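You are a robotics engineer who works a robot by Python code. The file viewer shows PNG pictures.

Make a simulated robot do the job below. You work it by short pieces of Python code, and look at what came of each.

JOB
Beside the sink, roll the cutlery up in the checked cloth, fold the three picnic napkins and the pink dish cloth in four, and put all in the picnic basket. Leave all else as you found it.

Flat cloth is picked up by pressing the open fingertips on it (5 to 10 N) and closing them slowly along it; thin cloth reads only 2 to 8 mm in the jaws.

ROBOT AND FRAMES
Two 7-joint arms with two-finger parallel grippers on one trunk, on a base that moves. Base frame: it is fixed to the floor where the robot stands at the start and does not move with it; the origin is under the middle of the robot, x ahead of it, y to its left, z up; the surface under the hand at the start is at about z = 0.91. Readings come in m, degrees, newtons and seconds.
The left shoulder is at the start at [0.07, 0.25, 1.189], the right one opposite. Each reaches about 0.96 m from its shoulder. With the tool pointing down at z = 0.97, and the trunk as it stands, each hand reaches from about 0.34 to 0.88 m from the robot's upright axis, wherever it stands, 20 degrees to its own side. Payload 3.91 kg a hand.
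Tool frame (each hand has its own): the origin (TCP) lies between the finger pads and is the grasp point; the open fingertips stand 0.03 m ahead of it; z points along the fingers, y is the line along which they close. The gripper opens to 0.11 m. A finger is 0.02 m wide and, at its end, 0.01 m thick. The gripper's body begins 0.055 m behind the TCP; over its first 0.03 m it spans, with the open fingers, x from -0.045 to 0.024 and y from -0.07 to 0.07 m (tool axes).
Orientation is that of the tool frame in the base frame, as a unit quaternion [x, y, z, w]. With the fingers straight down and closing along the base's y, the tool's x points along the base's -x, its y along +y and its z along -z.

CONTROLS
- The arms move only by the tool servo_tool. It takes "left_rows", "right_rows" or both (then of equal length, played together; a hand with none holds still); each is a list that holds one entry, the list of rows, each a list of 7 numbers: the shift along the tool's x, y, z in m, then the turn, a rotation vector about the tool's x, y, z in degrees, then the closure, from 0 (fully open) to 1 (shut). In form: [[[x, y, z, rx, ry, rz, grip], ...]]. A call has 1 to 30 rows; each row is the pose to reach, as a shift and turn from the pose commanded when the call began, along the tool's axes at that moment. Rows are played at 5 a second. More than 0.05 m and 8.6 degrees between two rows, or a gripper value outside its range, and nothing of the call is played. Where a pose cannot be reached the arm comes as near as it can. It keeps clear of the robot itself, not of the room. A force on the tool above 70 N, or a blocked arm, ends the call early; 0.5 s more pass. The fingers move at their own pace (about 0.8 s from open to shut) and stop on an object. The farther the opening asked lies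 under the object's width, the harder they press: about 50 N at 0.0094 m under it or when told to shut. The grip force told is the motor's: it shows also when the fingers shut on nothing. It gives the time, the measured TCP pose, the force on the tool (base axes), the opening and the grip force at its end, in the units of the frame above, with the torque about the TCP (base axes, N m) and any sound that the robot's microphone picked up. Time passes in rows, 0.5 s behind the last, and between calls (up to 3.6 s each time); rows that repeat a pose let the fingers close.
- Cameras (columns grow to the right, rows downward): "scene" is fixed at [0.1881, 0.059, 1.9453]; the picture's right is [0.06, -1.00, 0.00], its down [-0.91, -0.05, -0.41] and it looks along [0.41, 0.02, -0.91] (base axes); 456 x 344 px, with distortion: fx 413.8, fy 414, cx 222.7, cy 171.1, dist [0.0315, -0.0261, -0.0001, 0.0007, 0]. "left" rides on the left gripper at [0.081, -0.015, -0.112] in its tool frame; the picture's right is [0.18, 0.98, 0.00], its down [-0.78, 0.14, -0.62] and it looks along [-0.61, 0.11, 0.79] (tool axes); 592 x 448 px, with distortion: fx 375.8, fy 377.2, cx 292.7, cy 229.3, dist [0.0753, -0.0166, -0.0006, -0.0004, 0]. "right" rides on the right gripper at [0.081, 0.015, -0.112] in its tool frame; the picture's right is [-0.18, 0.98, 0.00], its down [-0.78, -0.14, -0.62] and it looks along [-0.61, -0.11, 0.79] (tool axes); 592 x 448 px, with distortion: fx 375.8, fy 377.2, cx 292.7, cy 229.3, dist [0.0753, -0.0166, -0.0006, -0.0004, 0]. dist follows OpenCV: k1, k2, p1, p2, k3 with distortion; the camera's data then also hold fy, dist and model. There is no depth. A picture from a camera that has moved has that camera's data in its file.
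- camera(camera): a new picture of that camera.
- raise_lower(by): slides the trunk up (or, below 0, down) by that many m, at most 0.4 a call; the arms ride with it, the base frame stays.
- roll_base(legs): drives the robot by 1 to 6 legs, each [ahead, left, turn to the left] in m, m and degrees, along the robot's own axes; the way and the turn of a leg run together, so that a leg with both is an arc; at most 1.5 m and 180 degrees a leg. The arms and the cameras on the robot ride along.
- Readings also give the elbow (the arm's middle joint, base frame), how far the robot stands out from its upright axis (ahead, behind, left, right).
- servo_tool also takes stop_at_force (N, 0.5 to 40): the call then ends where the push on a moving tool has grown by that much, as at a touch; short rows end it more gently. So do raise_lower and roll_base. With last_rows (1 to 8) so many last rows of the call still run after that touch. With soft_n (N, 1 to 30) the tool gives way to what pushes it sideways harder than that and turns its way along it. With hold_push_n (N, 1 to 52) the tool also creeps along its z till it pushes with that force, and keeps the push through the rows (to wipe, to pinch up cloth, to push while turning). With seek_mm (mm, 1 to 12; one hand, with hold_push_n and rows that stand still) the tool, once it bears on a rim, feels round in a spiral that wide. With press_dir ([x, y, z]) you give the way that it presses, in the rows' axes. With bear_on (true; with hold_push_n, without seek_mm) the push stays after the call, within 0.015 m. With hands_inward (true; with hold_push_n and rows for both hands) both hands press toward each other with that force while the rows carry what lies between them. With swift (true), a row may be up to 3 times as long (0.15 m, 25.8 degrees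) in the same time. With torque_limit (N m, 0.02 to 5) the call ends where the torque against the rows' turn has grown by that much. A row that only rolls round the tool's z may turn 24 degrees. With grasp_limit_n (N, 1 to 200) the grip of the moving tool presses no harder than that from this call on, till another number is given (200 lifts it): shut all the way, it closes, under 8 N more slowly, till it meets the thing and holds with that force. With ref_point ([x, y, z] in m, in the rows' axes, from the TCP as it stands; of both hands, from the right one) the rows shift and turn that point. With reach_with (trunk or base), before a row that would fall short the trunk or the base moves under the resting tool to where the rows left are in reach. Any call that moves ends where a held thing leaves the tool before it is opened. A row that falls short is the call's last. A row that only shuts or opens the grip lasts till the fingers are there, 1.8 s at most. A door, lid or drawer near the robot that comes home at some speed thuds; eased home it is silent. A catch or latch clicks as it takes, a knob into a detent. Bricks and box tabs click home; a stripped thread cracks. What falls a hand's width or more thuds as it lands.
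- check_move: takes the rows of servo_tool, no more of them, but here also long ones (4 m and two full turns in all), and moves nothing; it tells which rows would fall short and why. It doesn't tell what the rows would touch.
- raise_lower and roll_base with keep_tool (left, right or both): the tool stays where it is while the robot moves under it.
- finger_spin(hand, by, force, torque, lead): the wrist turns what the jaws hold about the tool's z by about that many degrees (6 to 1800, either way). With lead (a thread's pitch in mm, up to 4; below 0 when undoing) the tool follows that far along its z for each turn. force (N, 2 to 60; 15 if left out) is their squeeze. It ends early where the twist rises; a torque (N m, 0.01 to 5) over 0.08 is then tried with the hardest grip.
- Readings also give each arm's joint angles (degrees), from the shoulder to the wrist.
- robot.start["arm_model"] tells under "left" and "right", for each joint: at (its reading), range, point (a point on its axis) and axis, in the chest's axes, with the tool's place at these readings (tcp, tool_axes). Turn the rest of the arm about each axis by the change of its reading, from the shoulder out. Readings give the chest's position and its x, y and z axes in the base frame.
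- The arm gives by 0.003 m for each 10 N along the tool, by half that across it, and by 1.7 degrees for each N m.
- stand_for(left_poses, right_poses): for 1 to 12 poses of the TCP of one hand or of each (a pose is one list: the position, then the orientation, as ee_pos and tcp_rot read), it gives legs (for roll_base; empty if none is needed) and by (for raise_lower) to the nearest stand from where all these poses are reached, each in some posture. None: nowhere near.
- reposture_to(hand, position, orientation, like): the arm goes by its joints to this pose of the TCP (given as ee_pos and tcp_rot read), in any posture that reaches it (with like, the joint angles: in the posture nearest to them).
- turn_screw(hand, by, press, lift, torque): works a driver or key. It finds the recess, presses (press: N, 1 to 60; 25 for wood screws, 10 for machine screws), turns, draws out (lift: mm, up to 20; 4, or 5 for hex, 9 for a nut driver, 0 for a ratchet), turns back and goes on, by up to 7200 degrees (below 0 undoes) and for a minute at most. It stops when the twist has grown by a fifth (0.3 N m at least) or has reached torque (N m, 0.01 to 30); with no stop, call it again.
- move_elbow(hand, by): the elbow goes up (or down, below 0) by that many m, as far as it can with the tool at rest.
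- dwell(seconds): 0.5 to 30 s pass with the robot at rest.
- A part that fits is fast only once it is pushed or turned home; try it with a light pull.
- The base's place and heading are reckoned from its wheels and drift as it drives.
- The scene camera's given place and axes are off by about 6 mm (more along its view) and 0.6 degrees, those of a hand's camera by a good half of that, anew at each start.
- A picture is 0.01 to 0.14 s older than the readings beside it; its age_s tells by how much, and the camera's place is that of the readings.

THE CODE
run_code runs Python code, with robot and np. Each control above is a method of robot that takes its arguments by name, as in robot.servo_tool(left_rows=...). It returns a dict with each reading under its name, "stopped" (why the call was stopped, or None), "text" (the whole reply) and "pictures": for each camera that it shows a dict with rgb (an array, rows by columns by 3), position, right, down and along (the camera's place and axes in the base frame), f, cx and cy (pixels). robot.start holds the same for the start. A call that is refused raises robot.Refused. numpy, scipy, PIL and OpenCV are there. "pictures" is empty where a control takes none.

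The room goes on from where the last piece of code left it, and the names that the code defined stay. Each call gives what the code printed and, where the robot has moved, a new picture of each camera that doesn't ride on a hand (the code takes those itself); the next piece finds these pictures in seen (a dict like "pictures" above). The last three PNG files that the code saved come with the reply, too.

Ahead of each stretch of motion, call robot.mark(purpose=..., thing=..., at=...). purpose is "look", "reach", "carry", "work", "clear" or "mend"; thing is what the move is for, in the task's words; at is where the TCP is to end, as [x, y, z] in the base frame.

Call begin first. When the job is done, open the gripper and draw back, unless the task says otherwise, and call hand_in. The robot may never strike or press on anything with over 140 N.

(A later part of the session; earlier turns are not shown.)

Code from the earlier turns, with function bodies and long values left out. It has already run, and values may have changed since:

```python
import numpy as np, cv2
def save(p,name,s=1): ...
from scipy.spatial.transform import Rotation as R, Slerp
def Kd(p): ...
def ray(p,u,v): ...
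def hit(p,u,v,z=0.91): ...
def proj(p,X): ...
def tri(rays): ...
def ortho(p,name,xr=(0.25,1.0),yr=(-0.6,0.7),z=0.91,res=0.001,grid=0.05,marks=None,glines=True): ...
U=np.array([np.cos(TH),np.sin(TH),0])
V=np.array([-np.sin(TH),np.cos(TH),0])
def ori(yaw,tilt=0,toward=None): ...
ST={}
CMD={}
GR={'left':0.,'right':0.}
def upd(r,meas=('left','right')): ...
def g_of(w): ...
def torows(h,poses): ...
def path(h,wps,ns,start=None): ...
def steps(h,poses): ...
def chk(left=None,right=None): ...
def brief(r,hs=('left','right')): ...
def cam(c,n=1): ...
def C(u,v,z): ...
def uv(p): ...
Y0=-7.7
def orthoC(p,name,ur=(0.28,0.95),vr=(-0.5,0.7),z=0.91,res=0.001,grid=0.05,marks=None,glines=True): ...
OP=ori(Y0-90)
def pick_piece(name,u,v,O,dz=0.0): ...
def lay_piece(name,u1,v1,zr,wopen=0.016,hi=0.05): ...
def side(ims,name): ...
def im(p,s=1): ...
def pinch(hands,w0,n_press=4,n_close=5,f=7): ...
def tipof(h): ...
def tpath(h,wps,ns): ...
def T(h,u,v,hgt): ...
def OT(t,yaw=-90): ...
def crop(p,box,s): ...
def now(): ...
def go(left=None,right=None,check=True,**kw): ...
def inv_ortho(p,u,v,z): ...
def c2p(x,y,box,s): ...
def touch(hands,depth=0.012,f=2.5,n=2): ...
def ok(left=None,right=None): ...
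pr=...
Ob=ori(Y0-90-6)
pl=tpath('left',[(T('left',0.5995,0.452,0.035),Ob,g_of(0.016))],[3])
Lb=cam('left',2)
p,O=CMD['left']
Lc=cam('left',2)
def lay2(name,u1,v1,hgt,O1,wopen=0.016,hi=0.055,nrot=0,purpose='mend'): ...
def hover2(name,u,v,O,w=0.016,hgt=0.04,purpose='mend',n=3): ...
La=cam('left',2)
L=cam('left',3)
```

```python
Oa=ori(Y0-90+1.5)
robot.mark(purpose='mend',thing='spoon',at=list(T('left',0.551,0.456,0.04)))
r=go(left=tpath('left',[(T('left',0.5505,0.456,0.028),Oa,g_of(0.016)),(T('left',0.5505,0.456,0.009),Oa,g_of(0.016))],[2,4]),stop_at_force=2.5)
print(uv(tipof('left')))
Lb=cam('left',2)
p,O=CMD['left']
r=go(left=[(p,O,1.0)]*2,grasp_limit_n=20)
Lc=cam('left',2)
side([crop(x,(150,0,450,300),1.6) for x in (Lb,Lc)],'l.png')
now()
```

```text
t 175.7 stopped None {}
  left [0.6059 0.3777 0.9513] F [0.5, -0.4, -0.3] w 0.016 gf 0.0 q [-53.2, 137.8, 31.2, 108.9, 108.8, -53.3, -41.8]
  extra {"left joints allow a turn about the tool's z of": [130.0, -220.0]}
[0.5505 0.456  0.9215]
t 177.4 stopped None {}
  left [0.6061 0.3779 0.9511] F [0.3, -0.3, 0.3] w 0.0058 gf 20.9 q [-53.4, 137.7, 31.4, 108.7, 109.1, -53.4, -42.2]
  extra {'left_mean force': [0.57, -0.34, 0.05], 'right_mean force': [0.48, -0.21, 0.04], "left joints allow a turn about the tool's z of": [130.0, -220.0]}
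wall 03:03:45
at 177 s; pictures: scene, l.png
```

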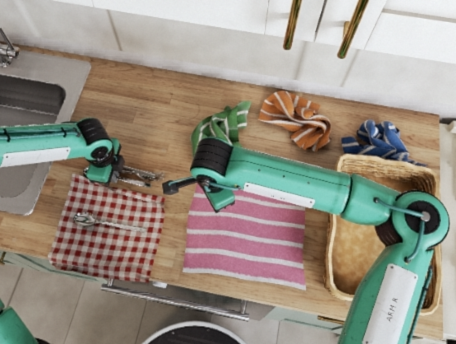

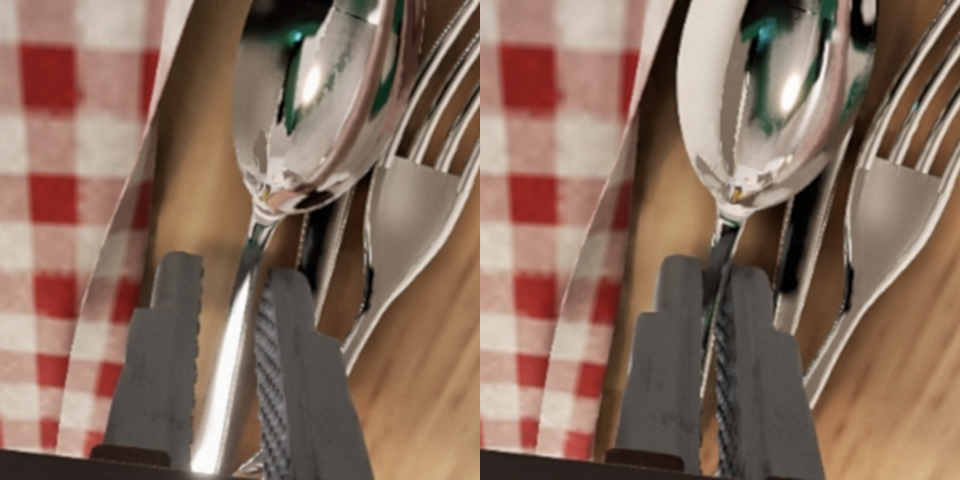

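```python
r=lay2('spoon',0.4245,0.439,0.0215,OP,wopen=0.017)
La=cam('left',2)
r=hover2('fork',0.588,0.447,ori(Y0-90-4),hgt=0.05)
L=cam('left',3)
side([im(La),im(L)],'lr.png')
orthoC(L,'ol.png',ur=(0.52,0.66),vr=(0.30,0.56),z=0.924,res=0.0003,grid=0.02)
orthoC(cam('scene',3),'o.png',ur=(0.25,0.7),vr=(0.22,0.66),z=0.915,res=0.0006)
now()
```

```text
t 180.3 stopped None {}
  left [0.4794 0.3771 0.9633] F [0.6, -0.4, -0.1] w 0.0168 gf 0.1 q [-42.4, 132.6, 24.4, 131.3, 98.4, -51.4, -26.6]
  extra {'left_mean force': [0.64, -0.34, -0.44], 'right_mean force': [0.47, 0.0, -0.07], "left joints allow a turn about the tool's z of": [140.0, -200.0]}
t 182.6 stopped None {}
  left [0.6415 0.3635 0.9927] F [0.6, -0.1, -0.3] w 0.0168 gf 0.0 q [-52.8, 140.0, 35.4, 102.3, 114.8, -58.8, -52.2]
  extra {"left joints allow a turn about the tool's z of": [120.0, -230.0]}
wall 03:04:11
at 183 s; pictures: scene, lr.png, ol.png, o.png
```

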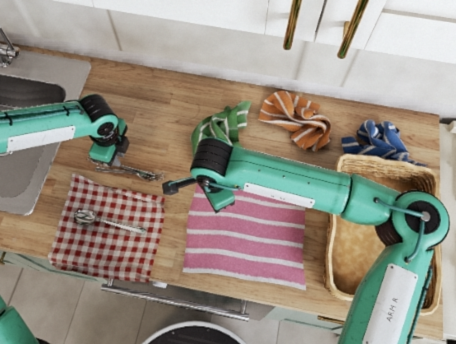

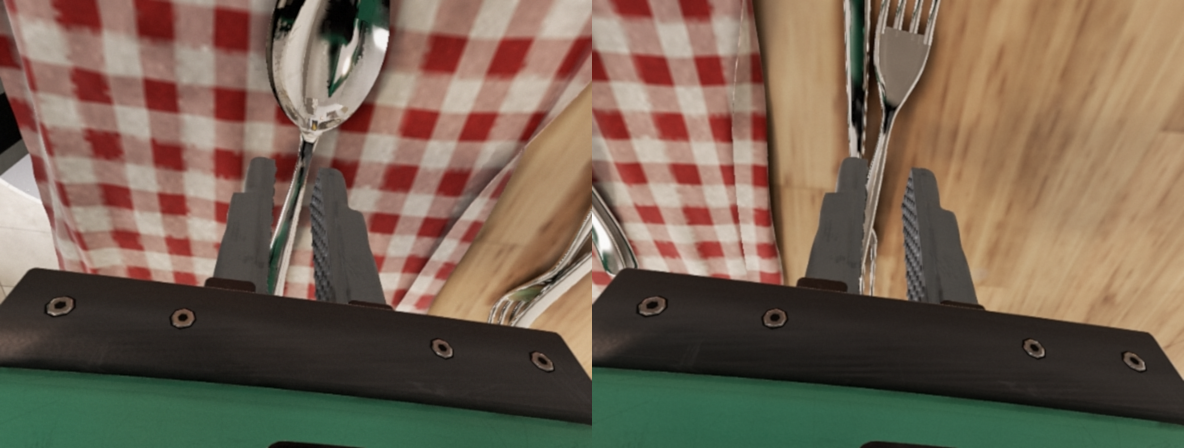

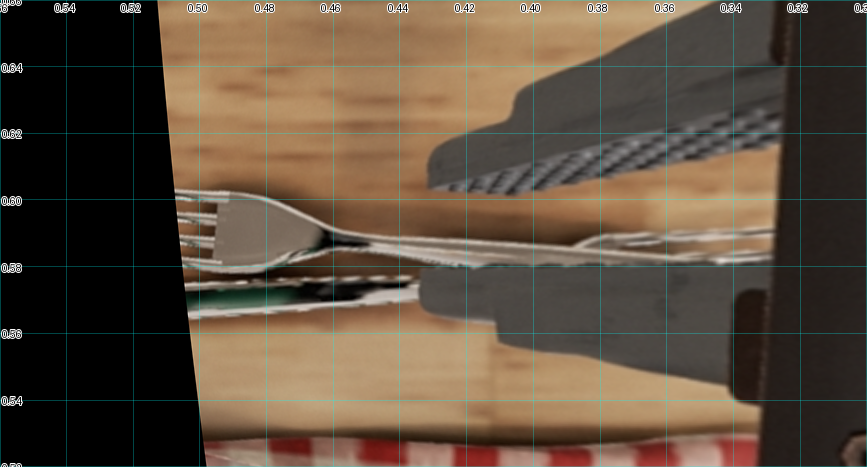

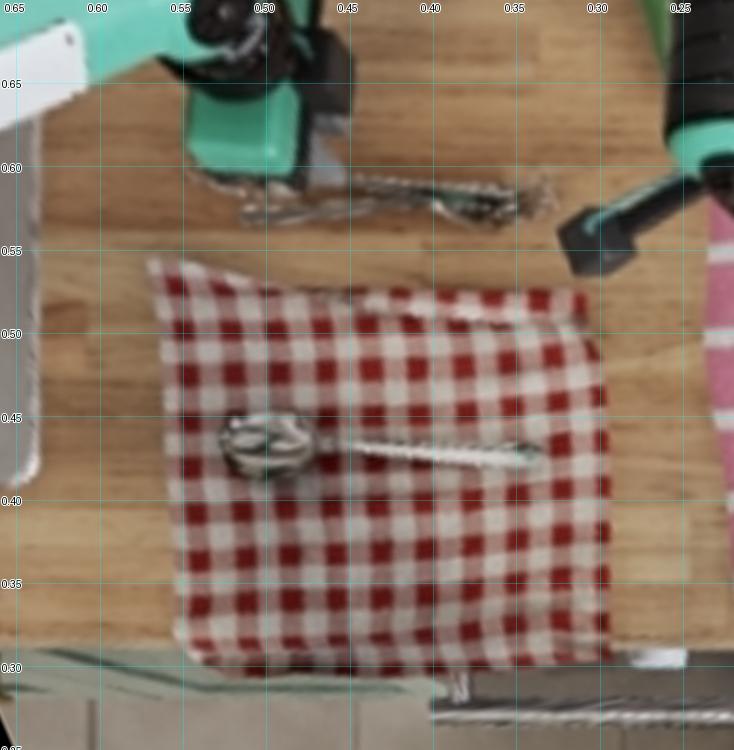

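```python
Of=ori(Y0-90-3)
robot.mark(purpose='mend',thing='fork',at=list(T('left',0.5895,0.446,0.04)))
r=go(left=tpath('left',[(T('left',0.5905,0.446,0.026),Of,g_of(0.013)),(T('left',0.5905,0.446,0.008),Of,g_of(0.013))],[2,4]),stop_at_force=2.5)
print(uv(tipof('left')))
Lb=cam('left',2)
p,O=CMD['left']
r=go(left=[(p,O,1.0)]*2)
Lc=cam('left',2)
side([crop(x,(150,0,450,300),1.6) for x in (Lb,Lc)],'l.png')
now()
```

```text
t 184.9 stopped stopped in row 5 (left hand): the force on the tool changed by as much as was asked; the commanded pose now lies on the row's line, as far along as the tool got {}
  left [0.6449 0.3629 0.9578] F [1.1, -0.5, 0.5] w 0.0136 gf 0.0 q [-56.4, 140.9, 34.5, 101.5, 112.6, -55.0, -50.2]
  extra {"left joints allow a turn about the tool's z of": [120.0, -220.0], 'stopped in row 5 (left hand)': "the force on the tool changed by as much as was asked; the commanded pose now lies on the row's line, as far along as the tool got"}
[0.59067864 0.445917   0.92780102]
t 185.8 stopped None {}
  left [0.6446 0.3631 0.958 ] F [0.8, -0.2, 0.0] w 0.0 gf 38.6 q [-56.5, 141.0, 34.6, 101.4, 112.7, -55.3, -50.2]
  extra {'left_mean force': [0.66, -0.35, -0.05], 'right_mean force': [0.43, -0.16, 0.02], "left joints allow a turn about the tool's z of": [120.0, -220.0]}
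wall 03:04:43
at 186 s; pictures: scene, l.png
```

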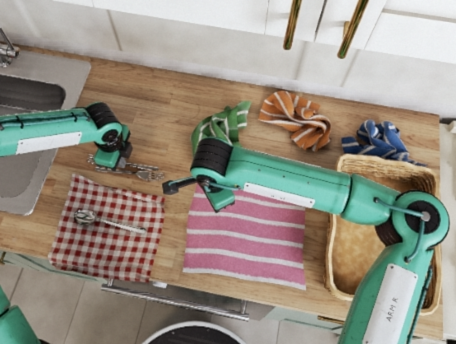

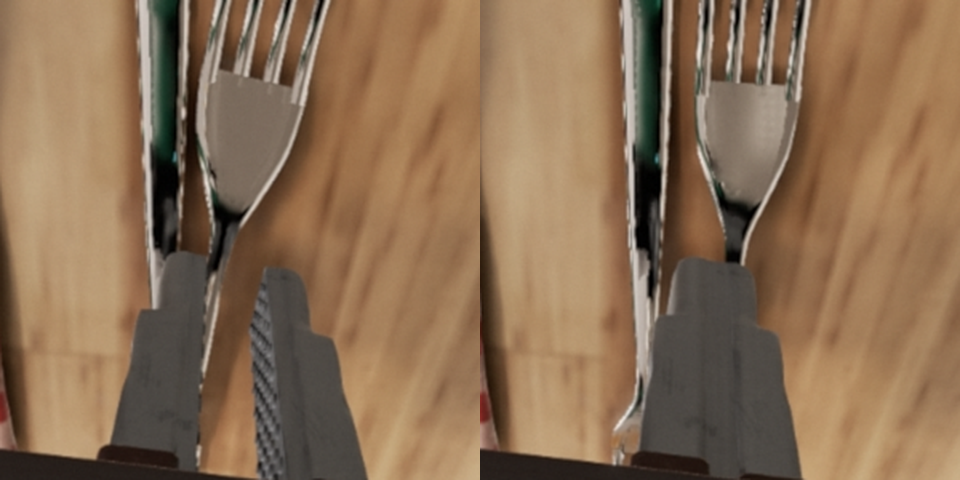

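```python
orthoC(cam('left',3),'ol.png',ur=(0.55,0.63),vr=(0.38,0.53),z=0.926,res=0.00018,grid=0.01)
orthoC(cam('scene',3),'o.png',ur=(0.5,0.68),vr=(0.28,0.6),z=0.915,res=0.0004,grid=0.02)
```

```text
at 186 s; pictures: ol.png, o.png
```

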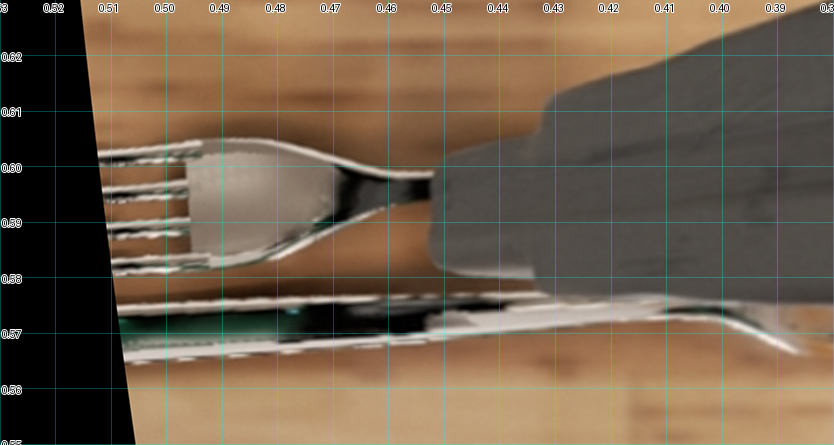

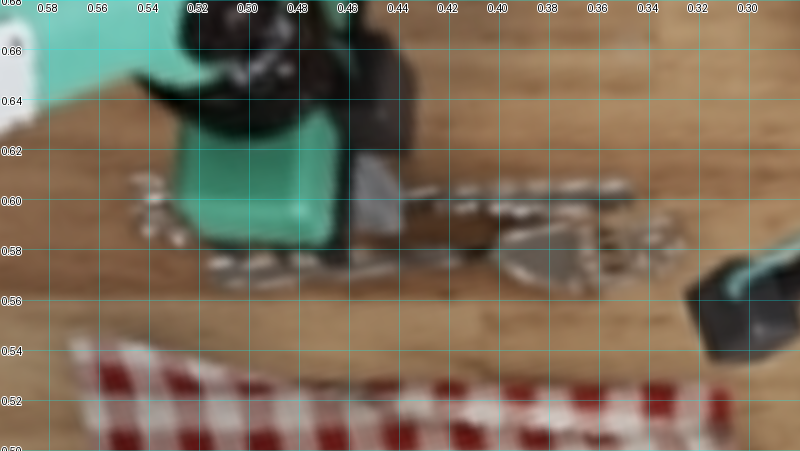

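```python
Of=ori(Y0-90+3)
robot.mark(purpose='mend',thing='fork',at=list(T('left',0.596,0.44,0.037)))
r=go(left=tpath('left',[(T('left',0.592,0.445,0.023),ori(Y0-90),g_of(0.006)),(T('left',0.596,0.44,0.024),Of,g_of(0.018)),(T('left',0.596,0.44,0.007),Of,g_of(0.018))],[1,2,4]),stop_at_force=2.5)
print(uv(tipof('left')))
assert uv(tipof('left'))[2]<0.9245
p,O=CMD['left']
r=go(left=[(p,O,1.0)]*2)
Lc=cam('left',2); save(Lc,'l.png',1.3)
h='left'; t0=uv(tipof(h))
OFk=ori(Y0+90,6,V)
def yawpath(h,pts,yaws,tilts,tow,gs,ns):
    return tpath(h,[(p,ori(Y0+y,t,tow),g) for p,y,t,g in zip(pts,yaws,tilts,gs)],ns)
pl=yawpath(h,[C(t0[0],t0[1],t0[2]+0.035),T(h,0.53,0.435,0.075),T(h,0.46,0.427,0.065),T(h,0.441,0.4235,0.042),T(h,0.441,0.4235,0.021)],[-84,-5,72,90,90],[0,0,3,6,6],V,[1]*5,[2,10,10,3,3])
print(steps(h,pl),ok(pl))
now()
```

```text
t 188.2 stopped stopped in row 7 (left hand): the force on the tool changed by as much as was asked; the commanded pose now lies on the row's line, as far along as the tool got {}
  left [0.6496 0.3553 0.9512] F [0.7, -0.2, -0.2] w 0.0176 gf 0.0 q [-57.6, 142.8, 34.5, 100.0, 113.8, -54.8, -44.3]
  extra {"left joints allow a turn about the tool's z of": [130.0, -220.0], 'stopped in row 7 (left hand)': "the force on the tool changed by as much as was asked; the commanded pose now lies on the row's line, as far along as the tool got"}
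[0.59604494 0.43921027 0.92120024]
t 189.6 stopped None {}
  left [0.6494 0.3565 0.9517] F [0.5, -0.3, 0.1] w 0.006 gf 21.6 q [-57.5, 142.6, 34.4, 100.1, 113.7, -54.6, -44.3]
  extra {'left_mean force': [0.62, -0.31, -0.03], 'right_mean force': [0.38, -0.06, -0.05], "left joints allow a turn about the tool's z of": [130.0, -220.0]}
(np.float64(0.02090334215806035), np.float64(7.900000000000009)) (True, 'every row is in reach')
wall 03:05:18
at 190 s; pictures: scene, l.png
```

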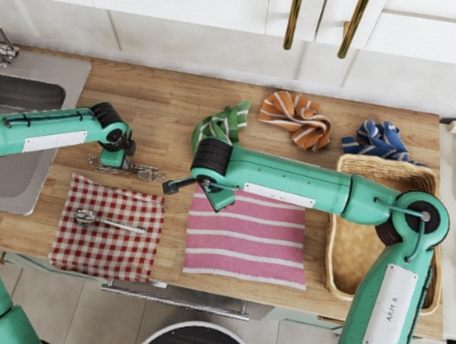

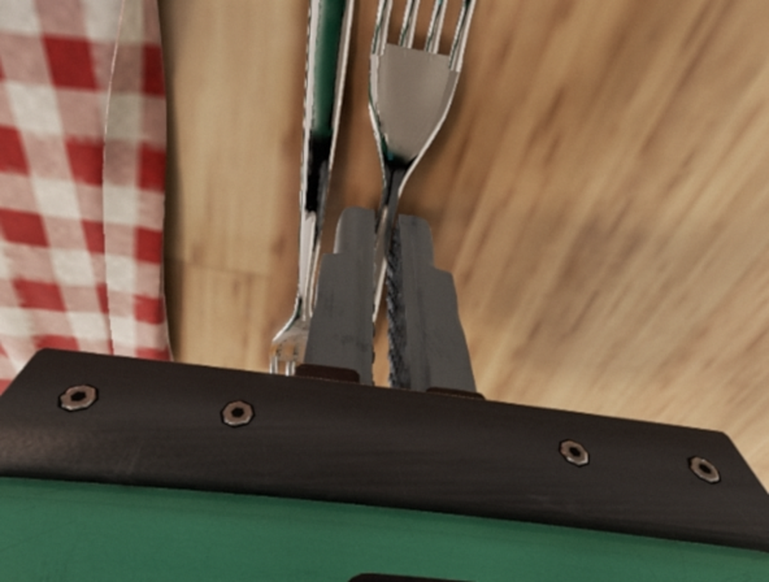

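```python
pl=yawpath(h,[C(t0[0],t0[1],t0[2]+0.035),T(h,0.53,0.435,0.075),T(h,0.46,0.427,0.065),T(h,0.441,0.426,0.042),T(h,0.44,0.426,0.024),T(h,0.44,0.426,0.024)],[-84,-5,72,88,88,88],[0,0,3,6,6,6],V,[1]*5+[g_of(0.015)],[2,10,10,3,3,1])
robot.mark(purpose='mend',thing='fork',at=list(pl[-1][0]))
r=go(left=pl)
La=cam('left',2)
r=hover2('fork',0.573,0.421,ori(Y0+94),w=0.026,hgt=0.04)
L=cam('left',3)
side([im(La),im(L)],'lr.png')
orthoC(L,'ol.png',ur=(0.50,0.64),vr=(0.30,0.56),z=0.924,res=0.0003,grid=0.02)
orthoC(cam('scene',3),'o.png',ur=(0.25,0.7),vr=(0.22,0.66),z=0.915,res=0.0006)
now()
```

```text
t 195.6 stopped None {}
  left [0.493  0.3604 0.9671] F [0.4, -0.4, 0.0] w 0.0152 gf 0.0 q [-46.5, 137.7, 30.1, 129.0, 97.9, -56.6, 155.9]
  extra {"left joints allow a turn about the tool's z of": [330.0, -20.0]}
t 198.3 stopped None {}
  left [0.6235 0.341  0.983 ] F [0.5, -0.4, -0.1] w 0.0264 gf 0.0 q [-54.1, 141.0, 37.2, 105.4, 112.3, -57.9, 141.2]
  extra {"left joints allow a turn about the tool's z of": [310.0, -30.0]}
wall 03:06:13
at 198 s; pictures: scene, lr.png, ol.png, o.png
```

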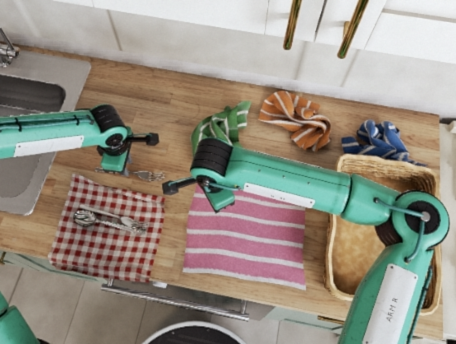

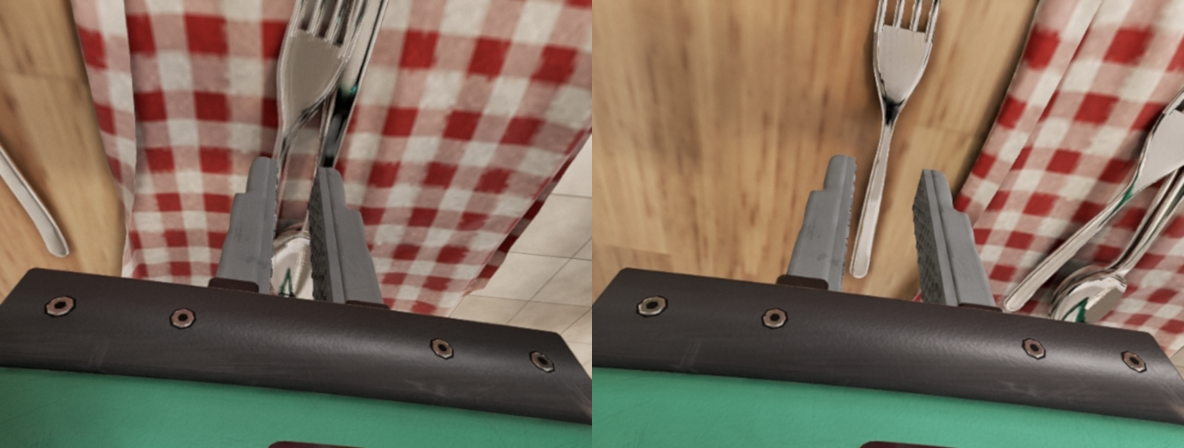

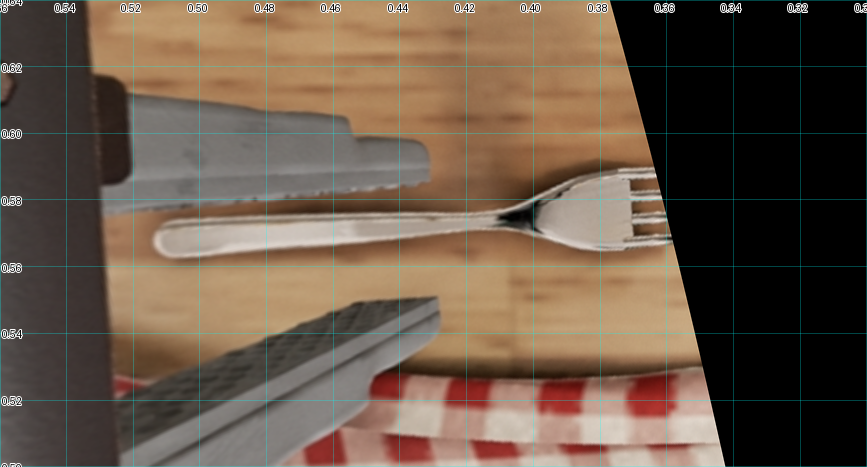

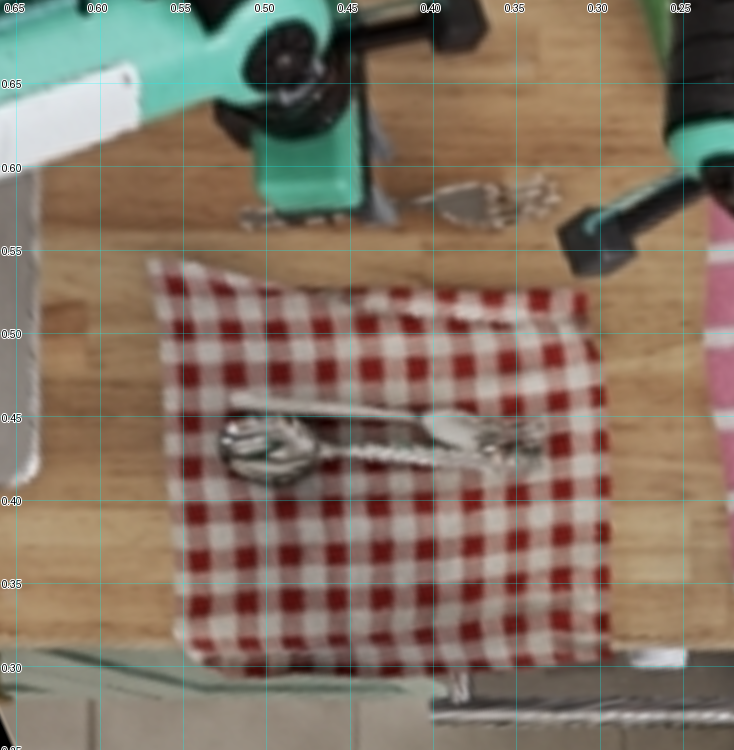

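```python
Of=ori(Y0+94)
robot.mark(purpose='mend',thing='fork',at=list(T('left',0.574,0.422,0.038)))
r=go(left=tpath('left',[(T('left',0.574,0.422,0.018),Of,g_of(0.024)),(T('left',0.574,0.422,0.007),Of,g_of(0.022)),(T('left',0.574,0.422,0.007),Of,1)],[2,2,2]))
assert r['left_grip_width']>0.003
r=lay2('fork',0.4375,0.423,0.024,ori(Y0+90,4,V),wopen=0.015)
La=cam('left',2)
O0=ori(Y0)
h='left'
pl=tpath(h,[(T(h,0.44,0.425,0.055),ori(Y0+88,4,V),g_of(0.015)),(T(h,0.49,0.49,0.075),ori(Y0+42),g_of(0.03)),(T(h,0.535,0.525,0.04),O0,g_of(0.038))],[2,6,6])
h='right'
pr=tpath(h,[(T(h,0.50,0.18,0.12),ori(Y0-42),g_of(0.038)),(T(h,0.51,0.26,0.10),ori(Y0-15),g_of(0.038)),(T(h,0.52,0.34,0.04),O0,g_of(0.038))],[3,5,6])
robot.mark(purpose='mend',thing='checked cloth',at=list(pl[-1][0]))
r=go(left=pl,right=pr)
L=cam('left',2); Rr=cam('right',2)
side([im(La),im(L),im(Rr)],'lr.png')
side([orthoC(L,None,ur=(0.40,0.60),vr=(0.42,0.62),z=0.914,res=0.0004,grid=0.02),orthoC(Rr,None,ur=(0.40,0.60),vr=(0.25,0.45),z=0.910,res=0.0004,grid=0.02)],'olr.png')
now()
```

```text
t 200.7 stopped None {}
  left [0.6258 0.3416 0.9498] F [0.6, -0.5, 0.1] w 0.0062 gf 38.4 q [-57.5, 142.0, 36.1, 104.4, 110.6, -54.9, 141.7]
  extra {'left_mean force': [0.52, -0.21, 0.01], 'right_mean force': [0.46, -0.04, -0.17], "left joints allow a turn about the tool's z of": [310.0, -30.0]}
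t 203.6 stopped None {}
  left [0.4896 0.3587 0.9669] F [0.4, -0.1, -0.4] w 0.0152 gf 0.1 q [-45.9, 136.7, 29.8, 129.5, 98.5, -55.4, 157.4]
  extra {'left_mean force': [0.47, -0.25, -0.4], 'right_mean force': [0.41, 0.08, -0.19], "left joints allow a turn about the tool's z of": [330.0, -10.0]}
t 207.1 stopped None {}
  left [0.5996 0.449  0.9836] F [0.5, -0.4, -0.2] w 0.0382 gf 0.0 q [-50.4, 123.7, 35.5, 109.4, 104.4, -65.5, 39.9]
  right [0.5621 0.2663 0.9745] F [0.2, 0.0, -0.3] w 0.0372 gf 0.0 q [90.0, -7.7, -93.6, 76.9, -89.4, 86.4, -95.3]
  extra {"left joints allow a turn about the tool's z of": [210.0, -140.0], "right joints allow a turn about the tool's z of": [270.0, -70.0]}
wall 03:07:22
at 207 s; pictures: scene, lr.png, olr.png
```

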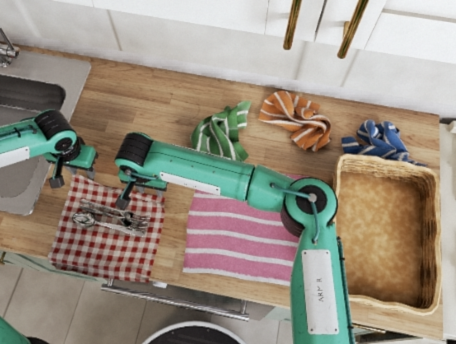

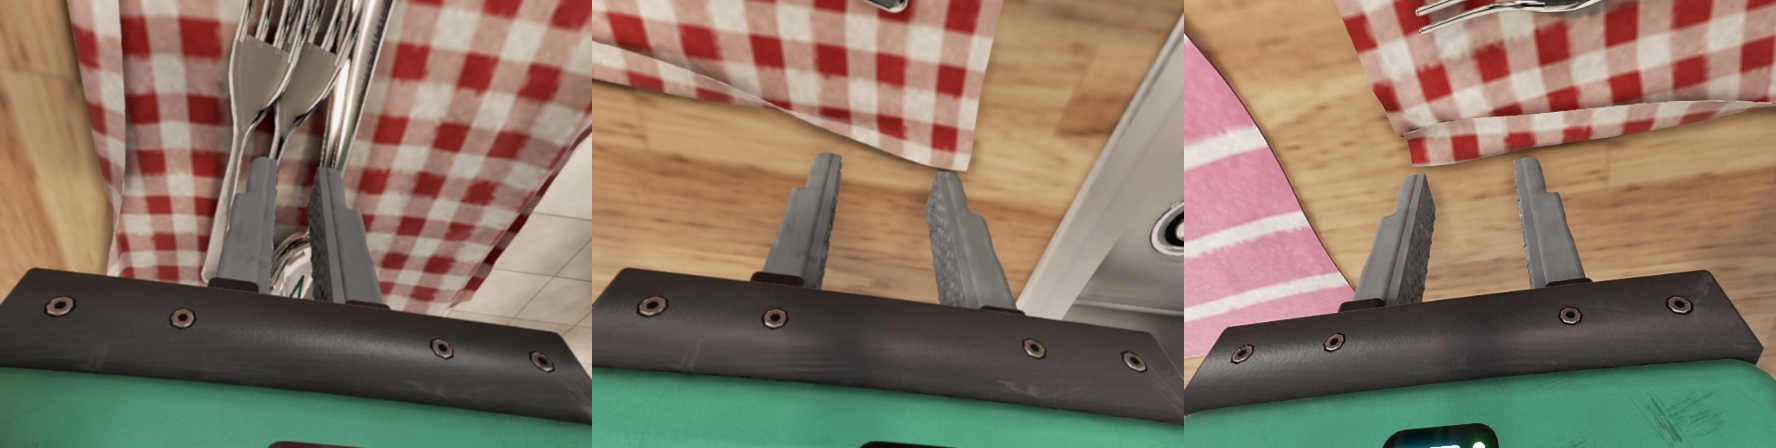

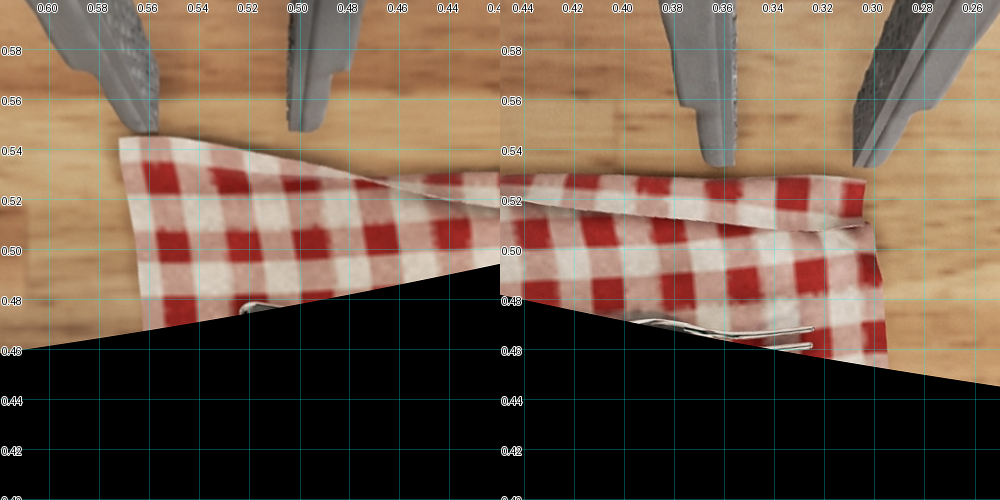

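```python
pl=tpath('left',[(T('left',0.539,0.54,0.02),O0,g_of(0.036)),(T('left',0.539,0.54,0.004),O0,g_of(0.036))],[2,3])
pr=tpath('right',[(T('right',0.494,0.338,0.022),O0,g_of(0.036)),(T('right',0.493,0.338,0.0045),O0,g_of(0.036))],[2,3])
robot.mark(purpose='mend',thing='checked cloth',at=list(pl[-1][0]))
r=go(left=pl,right=pr)
Ra=cam('right',1)
pr=tpath('right',[(T('right',0.512,0.338,0.0035),O0,g_of(0.036)),(T('right',0.535,0.338,0.005),O0,g_of(0.036)),(T('right',0.546,0.338,0.004),O0,g_of(0.036))],[2,2,1])
r=go(right=pr)
L=cam('left',2); Rr=cam('right',2)
side([im(Ra),im(L),im(Rr)],'lr.png')
side([orthoC(L,None,ur=(0.44,0.60),vr=(0.42,0.62),z=0.914,res=0.0004,grid=0.02),orthoC(Rr,None,ur=(0.44,0.60),vr=(0.25,0.45),z=0.910,res=0.0004,grid=0.02)],'olr.png')
now()
```

```text
t 208.7 stopped None {}
  left [0.6065 0.4632 0.9475] F [0.3, -0.2, -0.1] w 0.0352 gf 0.0 q [-52.8, 124.7, 31.7, 107.4, 103.4, -60.0, 38.2]
  right [0.5354 0.2683 0.9394] F [0.4, 0.1, 1.4] w 0.036 gf 0.1 q [87.4, -7.3, -96.1, 81.3, -91.8, 83.8, -91.2]
  extra {"left joints allow a turn about the tool's z of": [210.0, -150.0], "right joints allow a turn about the tool's z of": [260.0, -80.0]}
t 210.1 stopped None {}
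  right [0.5872 0.2613 0.9392] F [-0.7, 0.5, 2.3] w 0.036 gf 0.0 q [87.2, -8.4, -95.8, 71.6, -91.0, 84.0, -99.8]
  extra {"right joints allow a turn about the tool's z of": [270.0, -70.0]}
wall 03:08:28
at 210 s; pictures: scene, lr.png, olr.png
```

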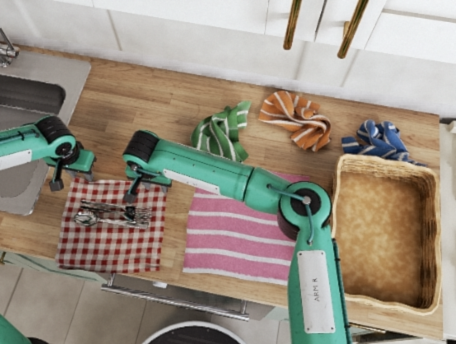

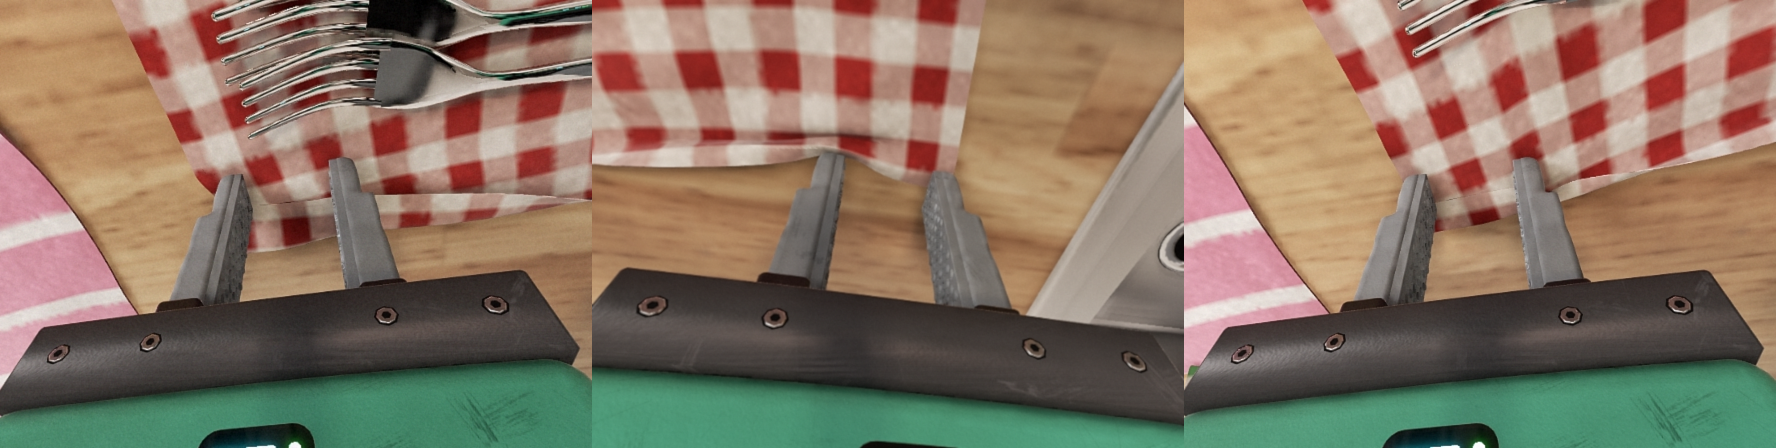

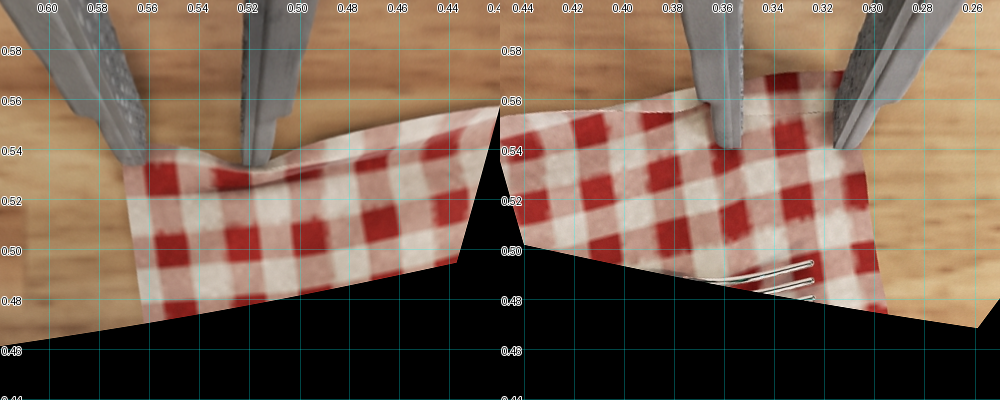

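```python
robot.mark(purpose='mend',thing='checked cloth',at=list(T('left',0.53,0.542,0.03)))
pl=tpath('left',[(T('left',0.541,0.541,0.024),O0,g_of(0.036)),(T('left',0.531,0.543,0.022),O0,g_of(0.036)),(T('left',0.531,0.543,0.0005),O0,g_of(0.036))],[2,1,3])
pr=tpath('right',[(T('right',0.548,0.338,0.02),O0,g_of(0.036)),(T('right',0.566,0.34,0.018),O0,g_of(0.036)),(T('right',0.566,0.34,0.002),O0,g_of(0.036))],[2,1,3])
r=go(left=pl,right=pr,grasp_limit_n=200)
La=cam('left',1); Ra=cam('right',1)
r=pinch(['left','right'],0.036,n_press=2,n_close=3,f=7)
L=cam('left',2); Rr=cam('right',2)
side([crop(x,(140,40,440,300),1.3) for x in (La,L,Ra,Rr)],'lr.png')
now()
```

```text
t 211.8 stopped None {}
  left [0.5976 0.4672 0.9441] F [0.2, -0.3, -0.1] w 0.0352 gf 0.0 q [-52.1, 123.8, 30.7, 108.7, 102.4, -59.7, 38.6]
  right [0.6075 0.2606 0.939 ] F [-0.2, -0.2, 6.3] w 0.036 gf 0.1 q [87.0, -9.7, -95.7, 66.8, -90.7, 84.1, -103.3]
  extra {"left joints allow a turn about the tool's z of": [210.0, -150.0], "right joints allow a turn about the tool's z of": [270.0, -60.0]}
t 218.5 stopped None {}
  left [0.5987 0.4667 0.9424] F [-0.3, -0.9, 6.9] w 0.0018 gf 17.1 q [-52.5, 123.8, 30.8, 108.3, 102.7, -59.3, 38.2]
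  right [0.6074 0.2602 0.939 ] F [0.7, 0.1, 6.6] w 0.0016 gf 0.1 q [86.9, -9.5, -95.6, 66.9, -90.7, 83.8, -103.4]
  extra {'left_mean force': [-0.14, -0.99, 6.75], 'right_mean force': [0.39, -0.01, 6.85], "left joints allow a turn about the tool's z of": [210.0, -150.0], "right joints allow a turn about the tool's z of": [270.0, -60.0]}
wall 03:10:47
at 219 s; pictures: scene, lr.png
```

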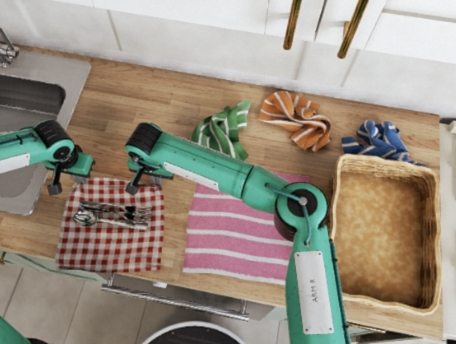

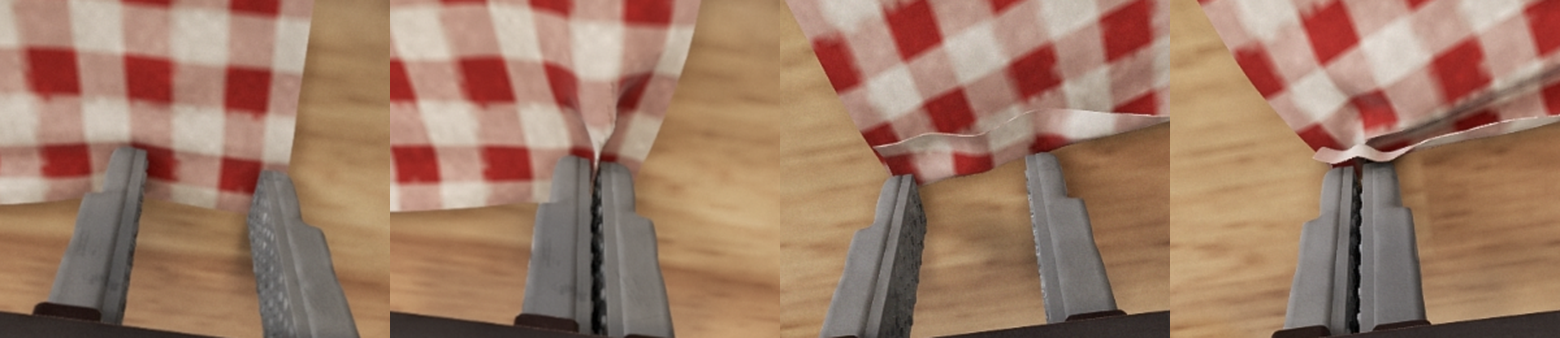

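```python
print(GR, ST['left_grip_force'],ST['right_grip_force'])
pl=tpath('left',[(tipof('left'),O0,1),(T('left',0.545,0.538,0.014),O0,1),(T('left',0.575,0.534,0.02),O0,1)],[1,2,3])
pr=tpath('right',[(tipof('right'),O0,1),(T('right',0.57,0.344,0.014),O0,1),(T('right',0.585,0.346,0.02),O0,1)],[1,2,3])
robot.mark(purpose='work',thing='checked cloth',at=list(pl[-1][0]))
r=go(left=pl,right=pr)
L=cam('left',2); Rr=cam('right',2)
side([im(L),im(Rr)],'lr.png')
orthoC(cam('scene',3),'o.png',ur=(0.25,0.7),vr=(0.22,0.66),z=0.915,res=0.0006)
now()
```

```text
{'left': 1.0, 'right': 1.0} 17.1 0.1
t 220.3 stopped None {}
  left [0.6407 0.4529 0.9597] F [-0.1, -0.1, -0.3] w 0.0018 gf 16.6 q [-54.9, 128.9, 34.2, 101.3, 107.8, -60.9, 35.0]
  right [0.626  0.2654 0.9551] F [0.1, 0.1, -0.3] w 0.0 gf 37.8 q [88.3, -11.5, -94.8, 62.1, -89.9, 85.3, -106.3]
  extra {"left joints allow a turn about the tool's z of": [210.0, -150.0], "right joints allow a turn about the tool's z of": [280.0, -60.0]}
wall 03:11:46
at 220 s; pictures: scene, lr.png, o.png
```

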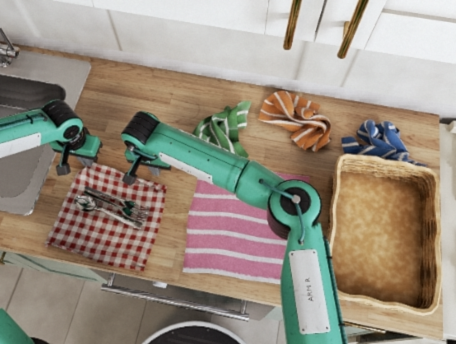

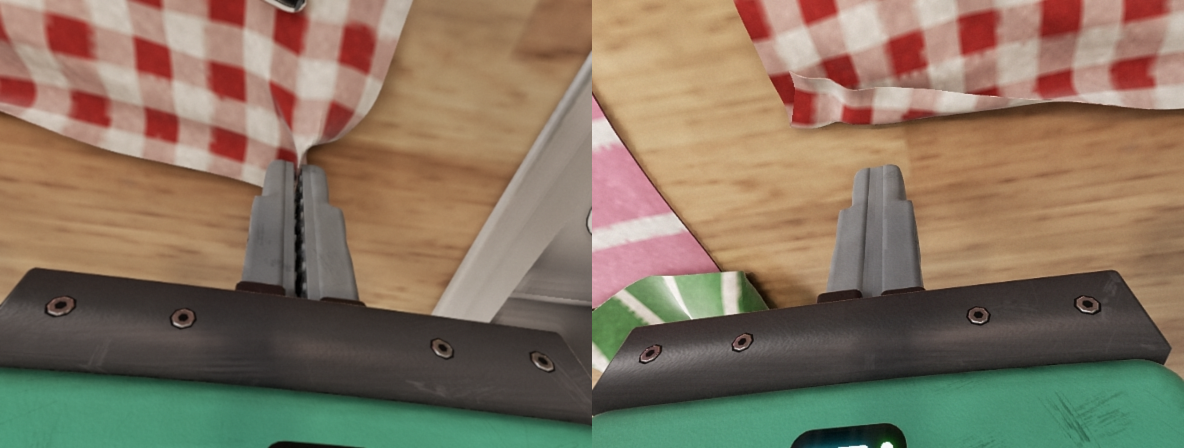

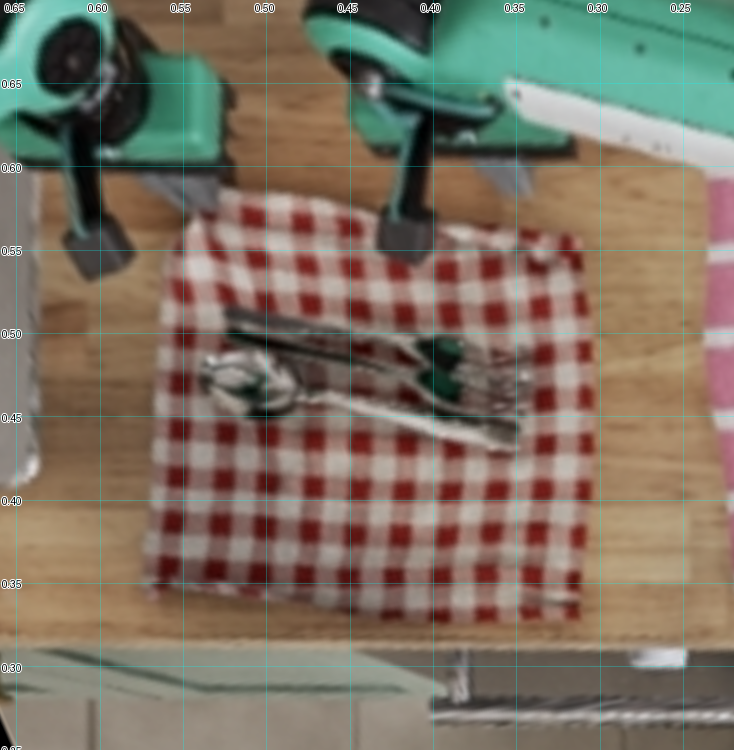

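```python
for q in [(203,125),(203,75),(270,125),(270,93),(400,113)]: print(q,np.round(uv(hit(Rr,*q,z=0.912)),3))
e=uv(hit(Rr,270,124,z=0.912)); uu=e[0]-0.011
robot.mark(purpose='mend',thing='checked cloth',at=list(T('right',uu,0.345,0.03)))
pr=tpath('right',[(T('right',uu,0.345,0.025),O0,g_of(0.036)),(T('right',uu,0.345,0.0025),O0,g_of(0.036))],[3,3])
r=go(right=pr)
Ra=cam('right',1)
r=pinch(['right'],0.036,n_press=2,n_close=3,f=7)
Rr=cam('right',2)
side([crop(x,(140,40,440,300),2) for x in (Ra,Rr)],'lr.png')
now()
```

```text
(203, 125) [0.561 0.313 0.912]
(203, 75) [0.541 0.319 0.912]
(270, 125) [0.566 0.341 0.912]
(270, 93) [0.553 0.344 0.912]
(400, 113) [0.57  0.395 0.912]
t 221.9 stopped None {}
  right [0.5959 0.2681 0.9392] F [1.0, 0.1, 5.9] w 0.036 gf 0.1 q [87.2, -10.1, -95.9, 68.6, -91.0, 84.0, -101.2]
  extra {"right joints allow a turn about the tool's z of": [270.0, -70.0]}
t 229.3 stopped None {}
  right [0.5959 0.2688 0.9392] F [0.9, 2.7, 6.7] w 0.0028 gf 5.7 q [87.1, -9.9, -95.8, 68.7, -91.0, 83.7, -101.3]
  extra {'left_mean force': [-0.45, -2.78, -0.68], 'right_mean force': [0.84, 2.01, 6.9], "right joints allow a turn about the tool's z of": [270.0, -70.0]}
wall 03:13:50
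at 229 s; pictures: scene, lr.png
```

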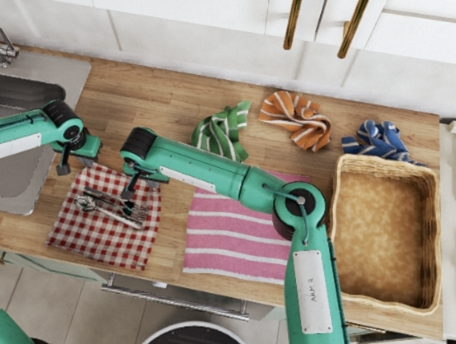

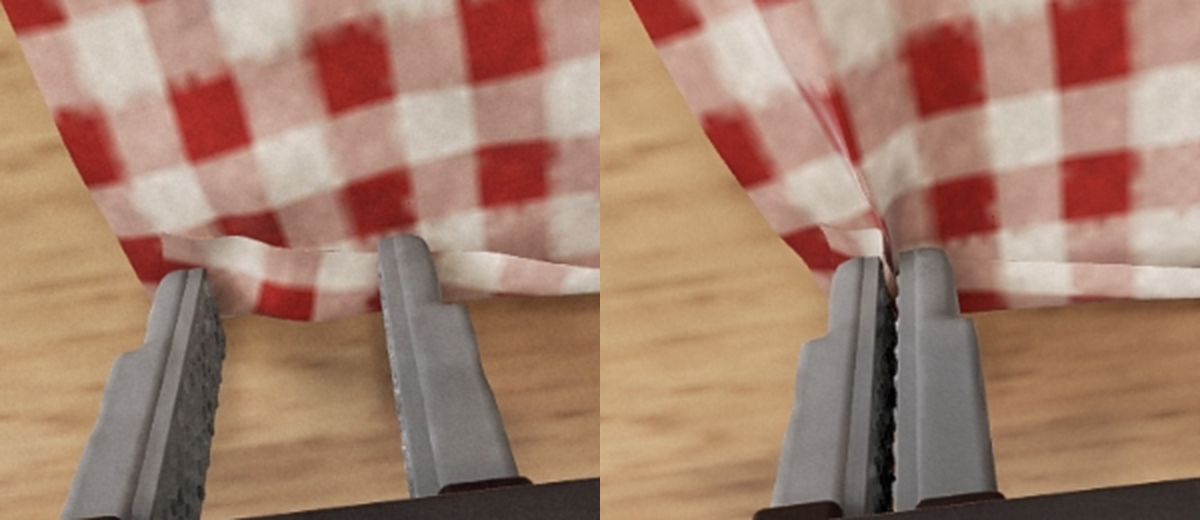

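```python
def OF(t,yaw=0): return ori(Y0+yaw,t,U)
prof=[(0.568,0.03,4),(0.55,0.048,12),(0.51,0.056,22),(0.465,0.043,32),(0.441,0.023,37),(0.437,0.011,38),(0.446,0.009,38)]
ns=[2,2,3,3,3,2,2]
pl=tpath('left',[(T('left',u,0.533,hh),OF(t),1) for u,hh,t in prof],ns)
pr=tpath('right',[(T('right',u-0.022,0.347,hh+0.002),OF(t),1) for u,hh,t in prof],ns)
robot.mark(purpose='work',thing='checked cloth',at=list(pl[-1][0]))
r=go(left=pl,right=pr)
L=cam('left',2); Rr=cam('right',2)
side([im(L),im(Rr)],'lr.png')
orthoC(cam('scene',3),'o.png',ur=(0.25,0.7),vr=(0.22,0.66),z=0.92,res=0.0006)
now()
```

```text
t 233.1 stopped None {}
  left [0.4936 0.4712 0.9438] F [-2.1, -4.3, 5.5] w 0.0018 gf 16.6 q [-32.5, 77.3, 16.6, 142.3, 40.0, -64.0, 54.5]
  right [0.4476 0.289  0.9391] F [0.6, 3.4, 2.0] w 0.0026 gf 5.8 q [97.7, -18.1, -109.7, 104.2, -120.6, 89.1, -52.7]
  extra {"left joints allow a turn about the tool's z of": [230.0, -200.0], "right joints allow a turn about the tool's z of": [250.0, -70.0]}
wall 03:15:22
at 233 s; pictures: scene, lr.png, o.png
```

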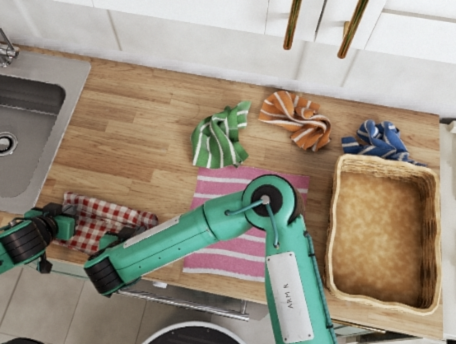

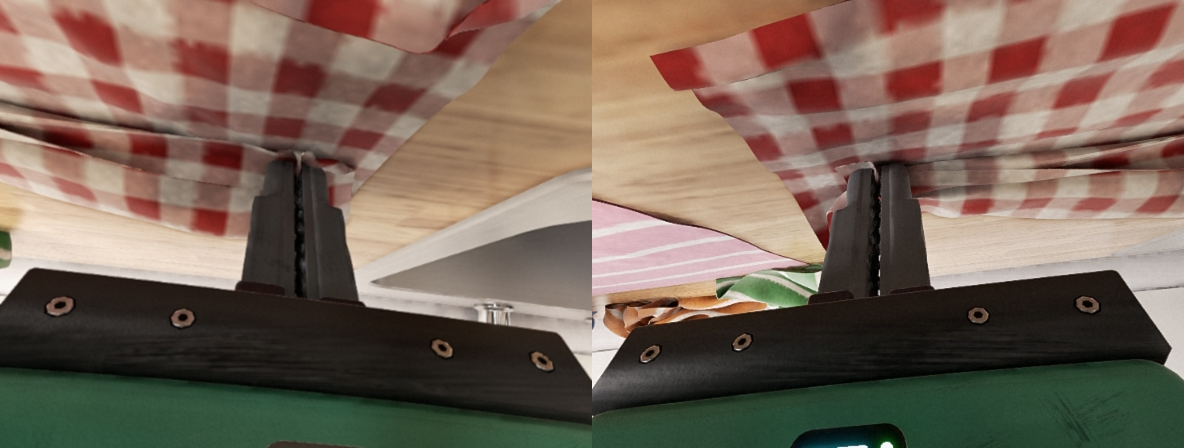

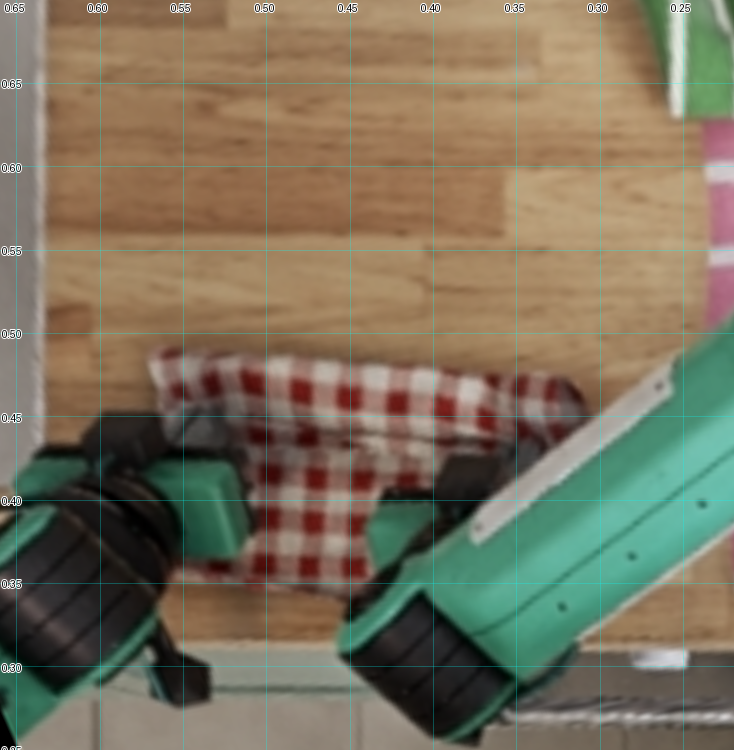

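```python
g=g_of(0.022); g2=g_of(0.036)
prof=[(0.446,0.0105,38,g),(0.432,0.02,30,g),(0.412,0.02,12,g2),(0.392,0.007,0,g2),(0.365,0.005,0,g2),(0.335,0.006,0,g2),(0.345,0.03,0,g2)]
ns=[2,2,3,2,2,2,2]
pl=tpath('left',[(T('left',u,0.535,hh),OF(t),gg) for u,hh,t,gg in prof],ns)
pr=tpath('right',[(T('right',u-0.022+min(0.012,max(0,0.432-u)*0.3),0.347,hh+0.0012),OF(t),gg) for u,hh,t,gg in prof],ns)
robot.mark(purpose='reach',thing='checked cloth',at=list(pl[-1][0]))
r=go(left=pl,right=pr)
L=cam('left',2); Rr=cam('right',2)
side([im(L),im(Rr)],'lr.png')
side([orthoC(L,None,ur=(0.30,0.52),vr=(0.42,0.62),z=0.914,res=0.0004,grid=0.02),orthoC(Rr,None,ur=(0.30,0.52),vr=(0.25,0.45),z=0.910,res=0.0004,grid=0.02)],'olr.png')
orthoC(cam('scene',3),'o.png',ur=(0.25,0.6),vr=(0.22,0.66),z=0.92,res=0.0006)
now()
```

```text
t 236.9 stopped None {}
  left [0.4127 0.4842 0.9689] F [0.2, -0.1, -0.4] w 0.0358 gf 0.1 q [-23.9, 88.4, 18.1, 139.7, 84.1, -87.8, 49.3]
  right [0.3783 0.2985 0.9652] F [0.5, 0.1, -0.1] w 0.0358 gf 0.2 q [89.8, -11.7, -95.1, 101.2, -91.2, 85.7, -67.4]
  extra {"left joints allow a turn about the tool's z of": [220.0, -120.0], "right joints allow a turn about the tool's z of": [240.0, -100.0]}
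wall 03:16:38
at 237 s; pictures: scene, lr.png, olr.png, o.png
```

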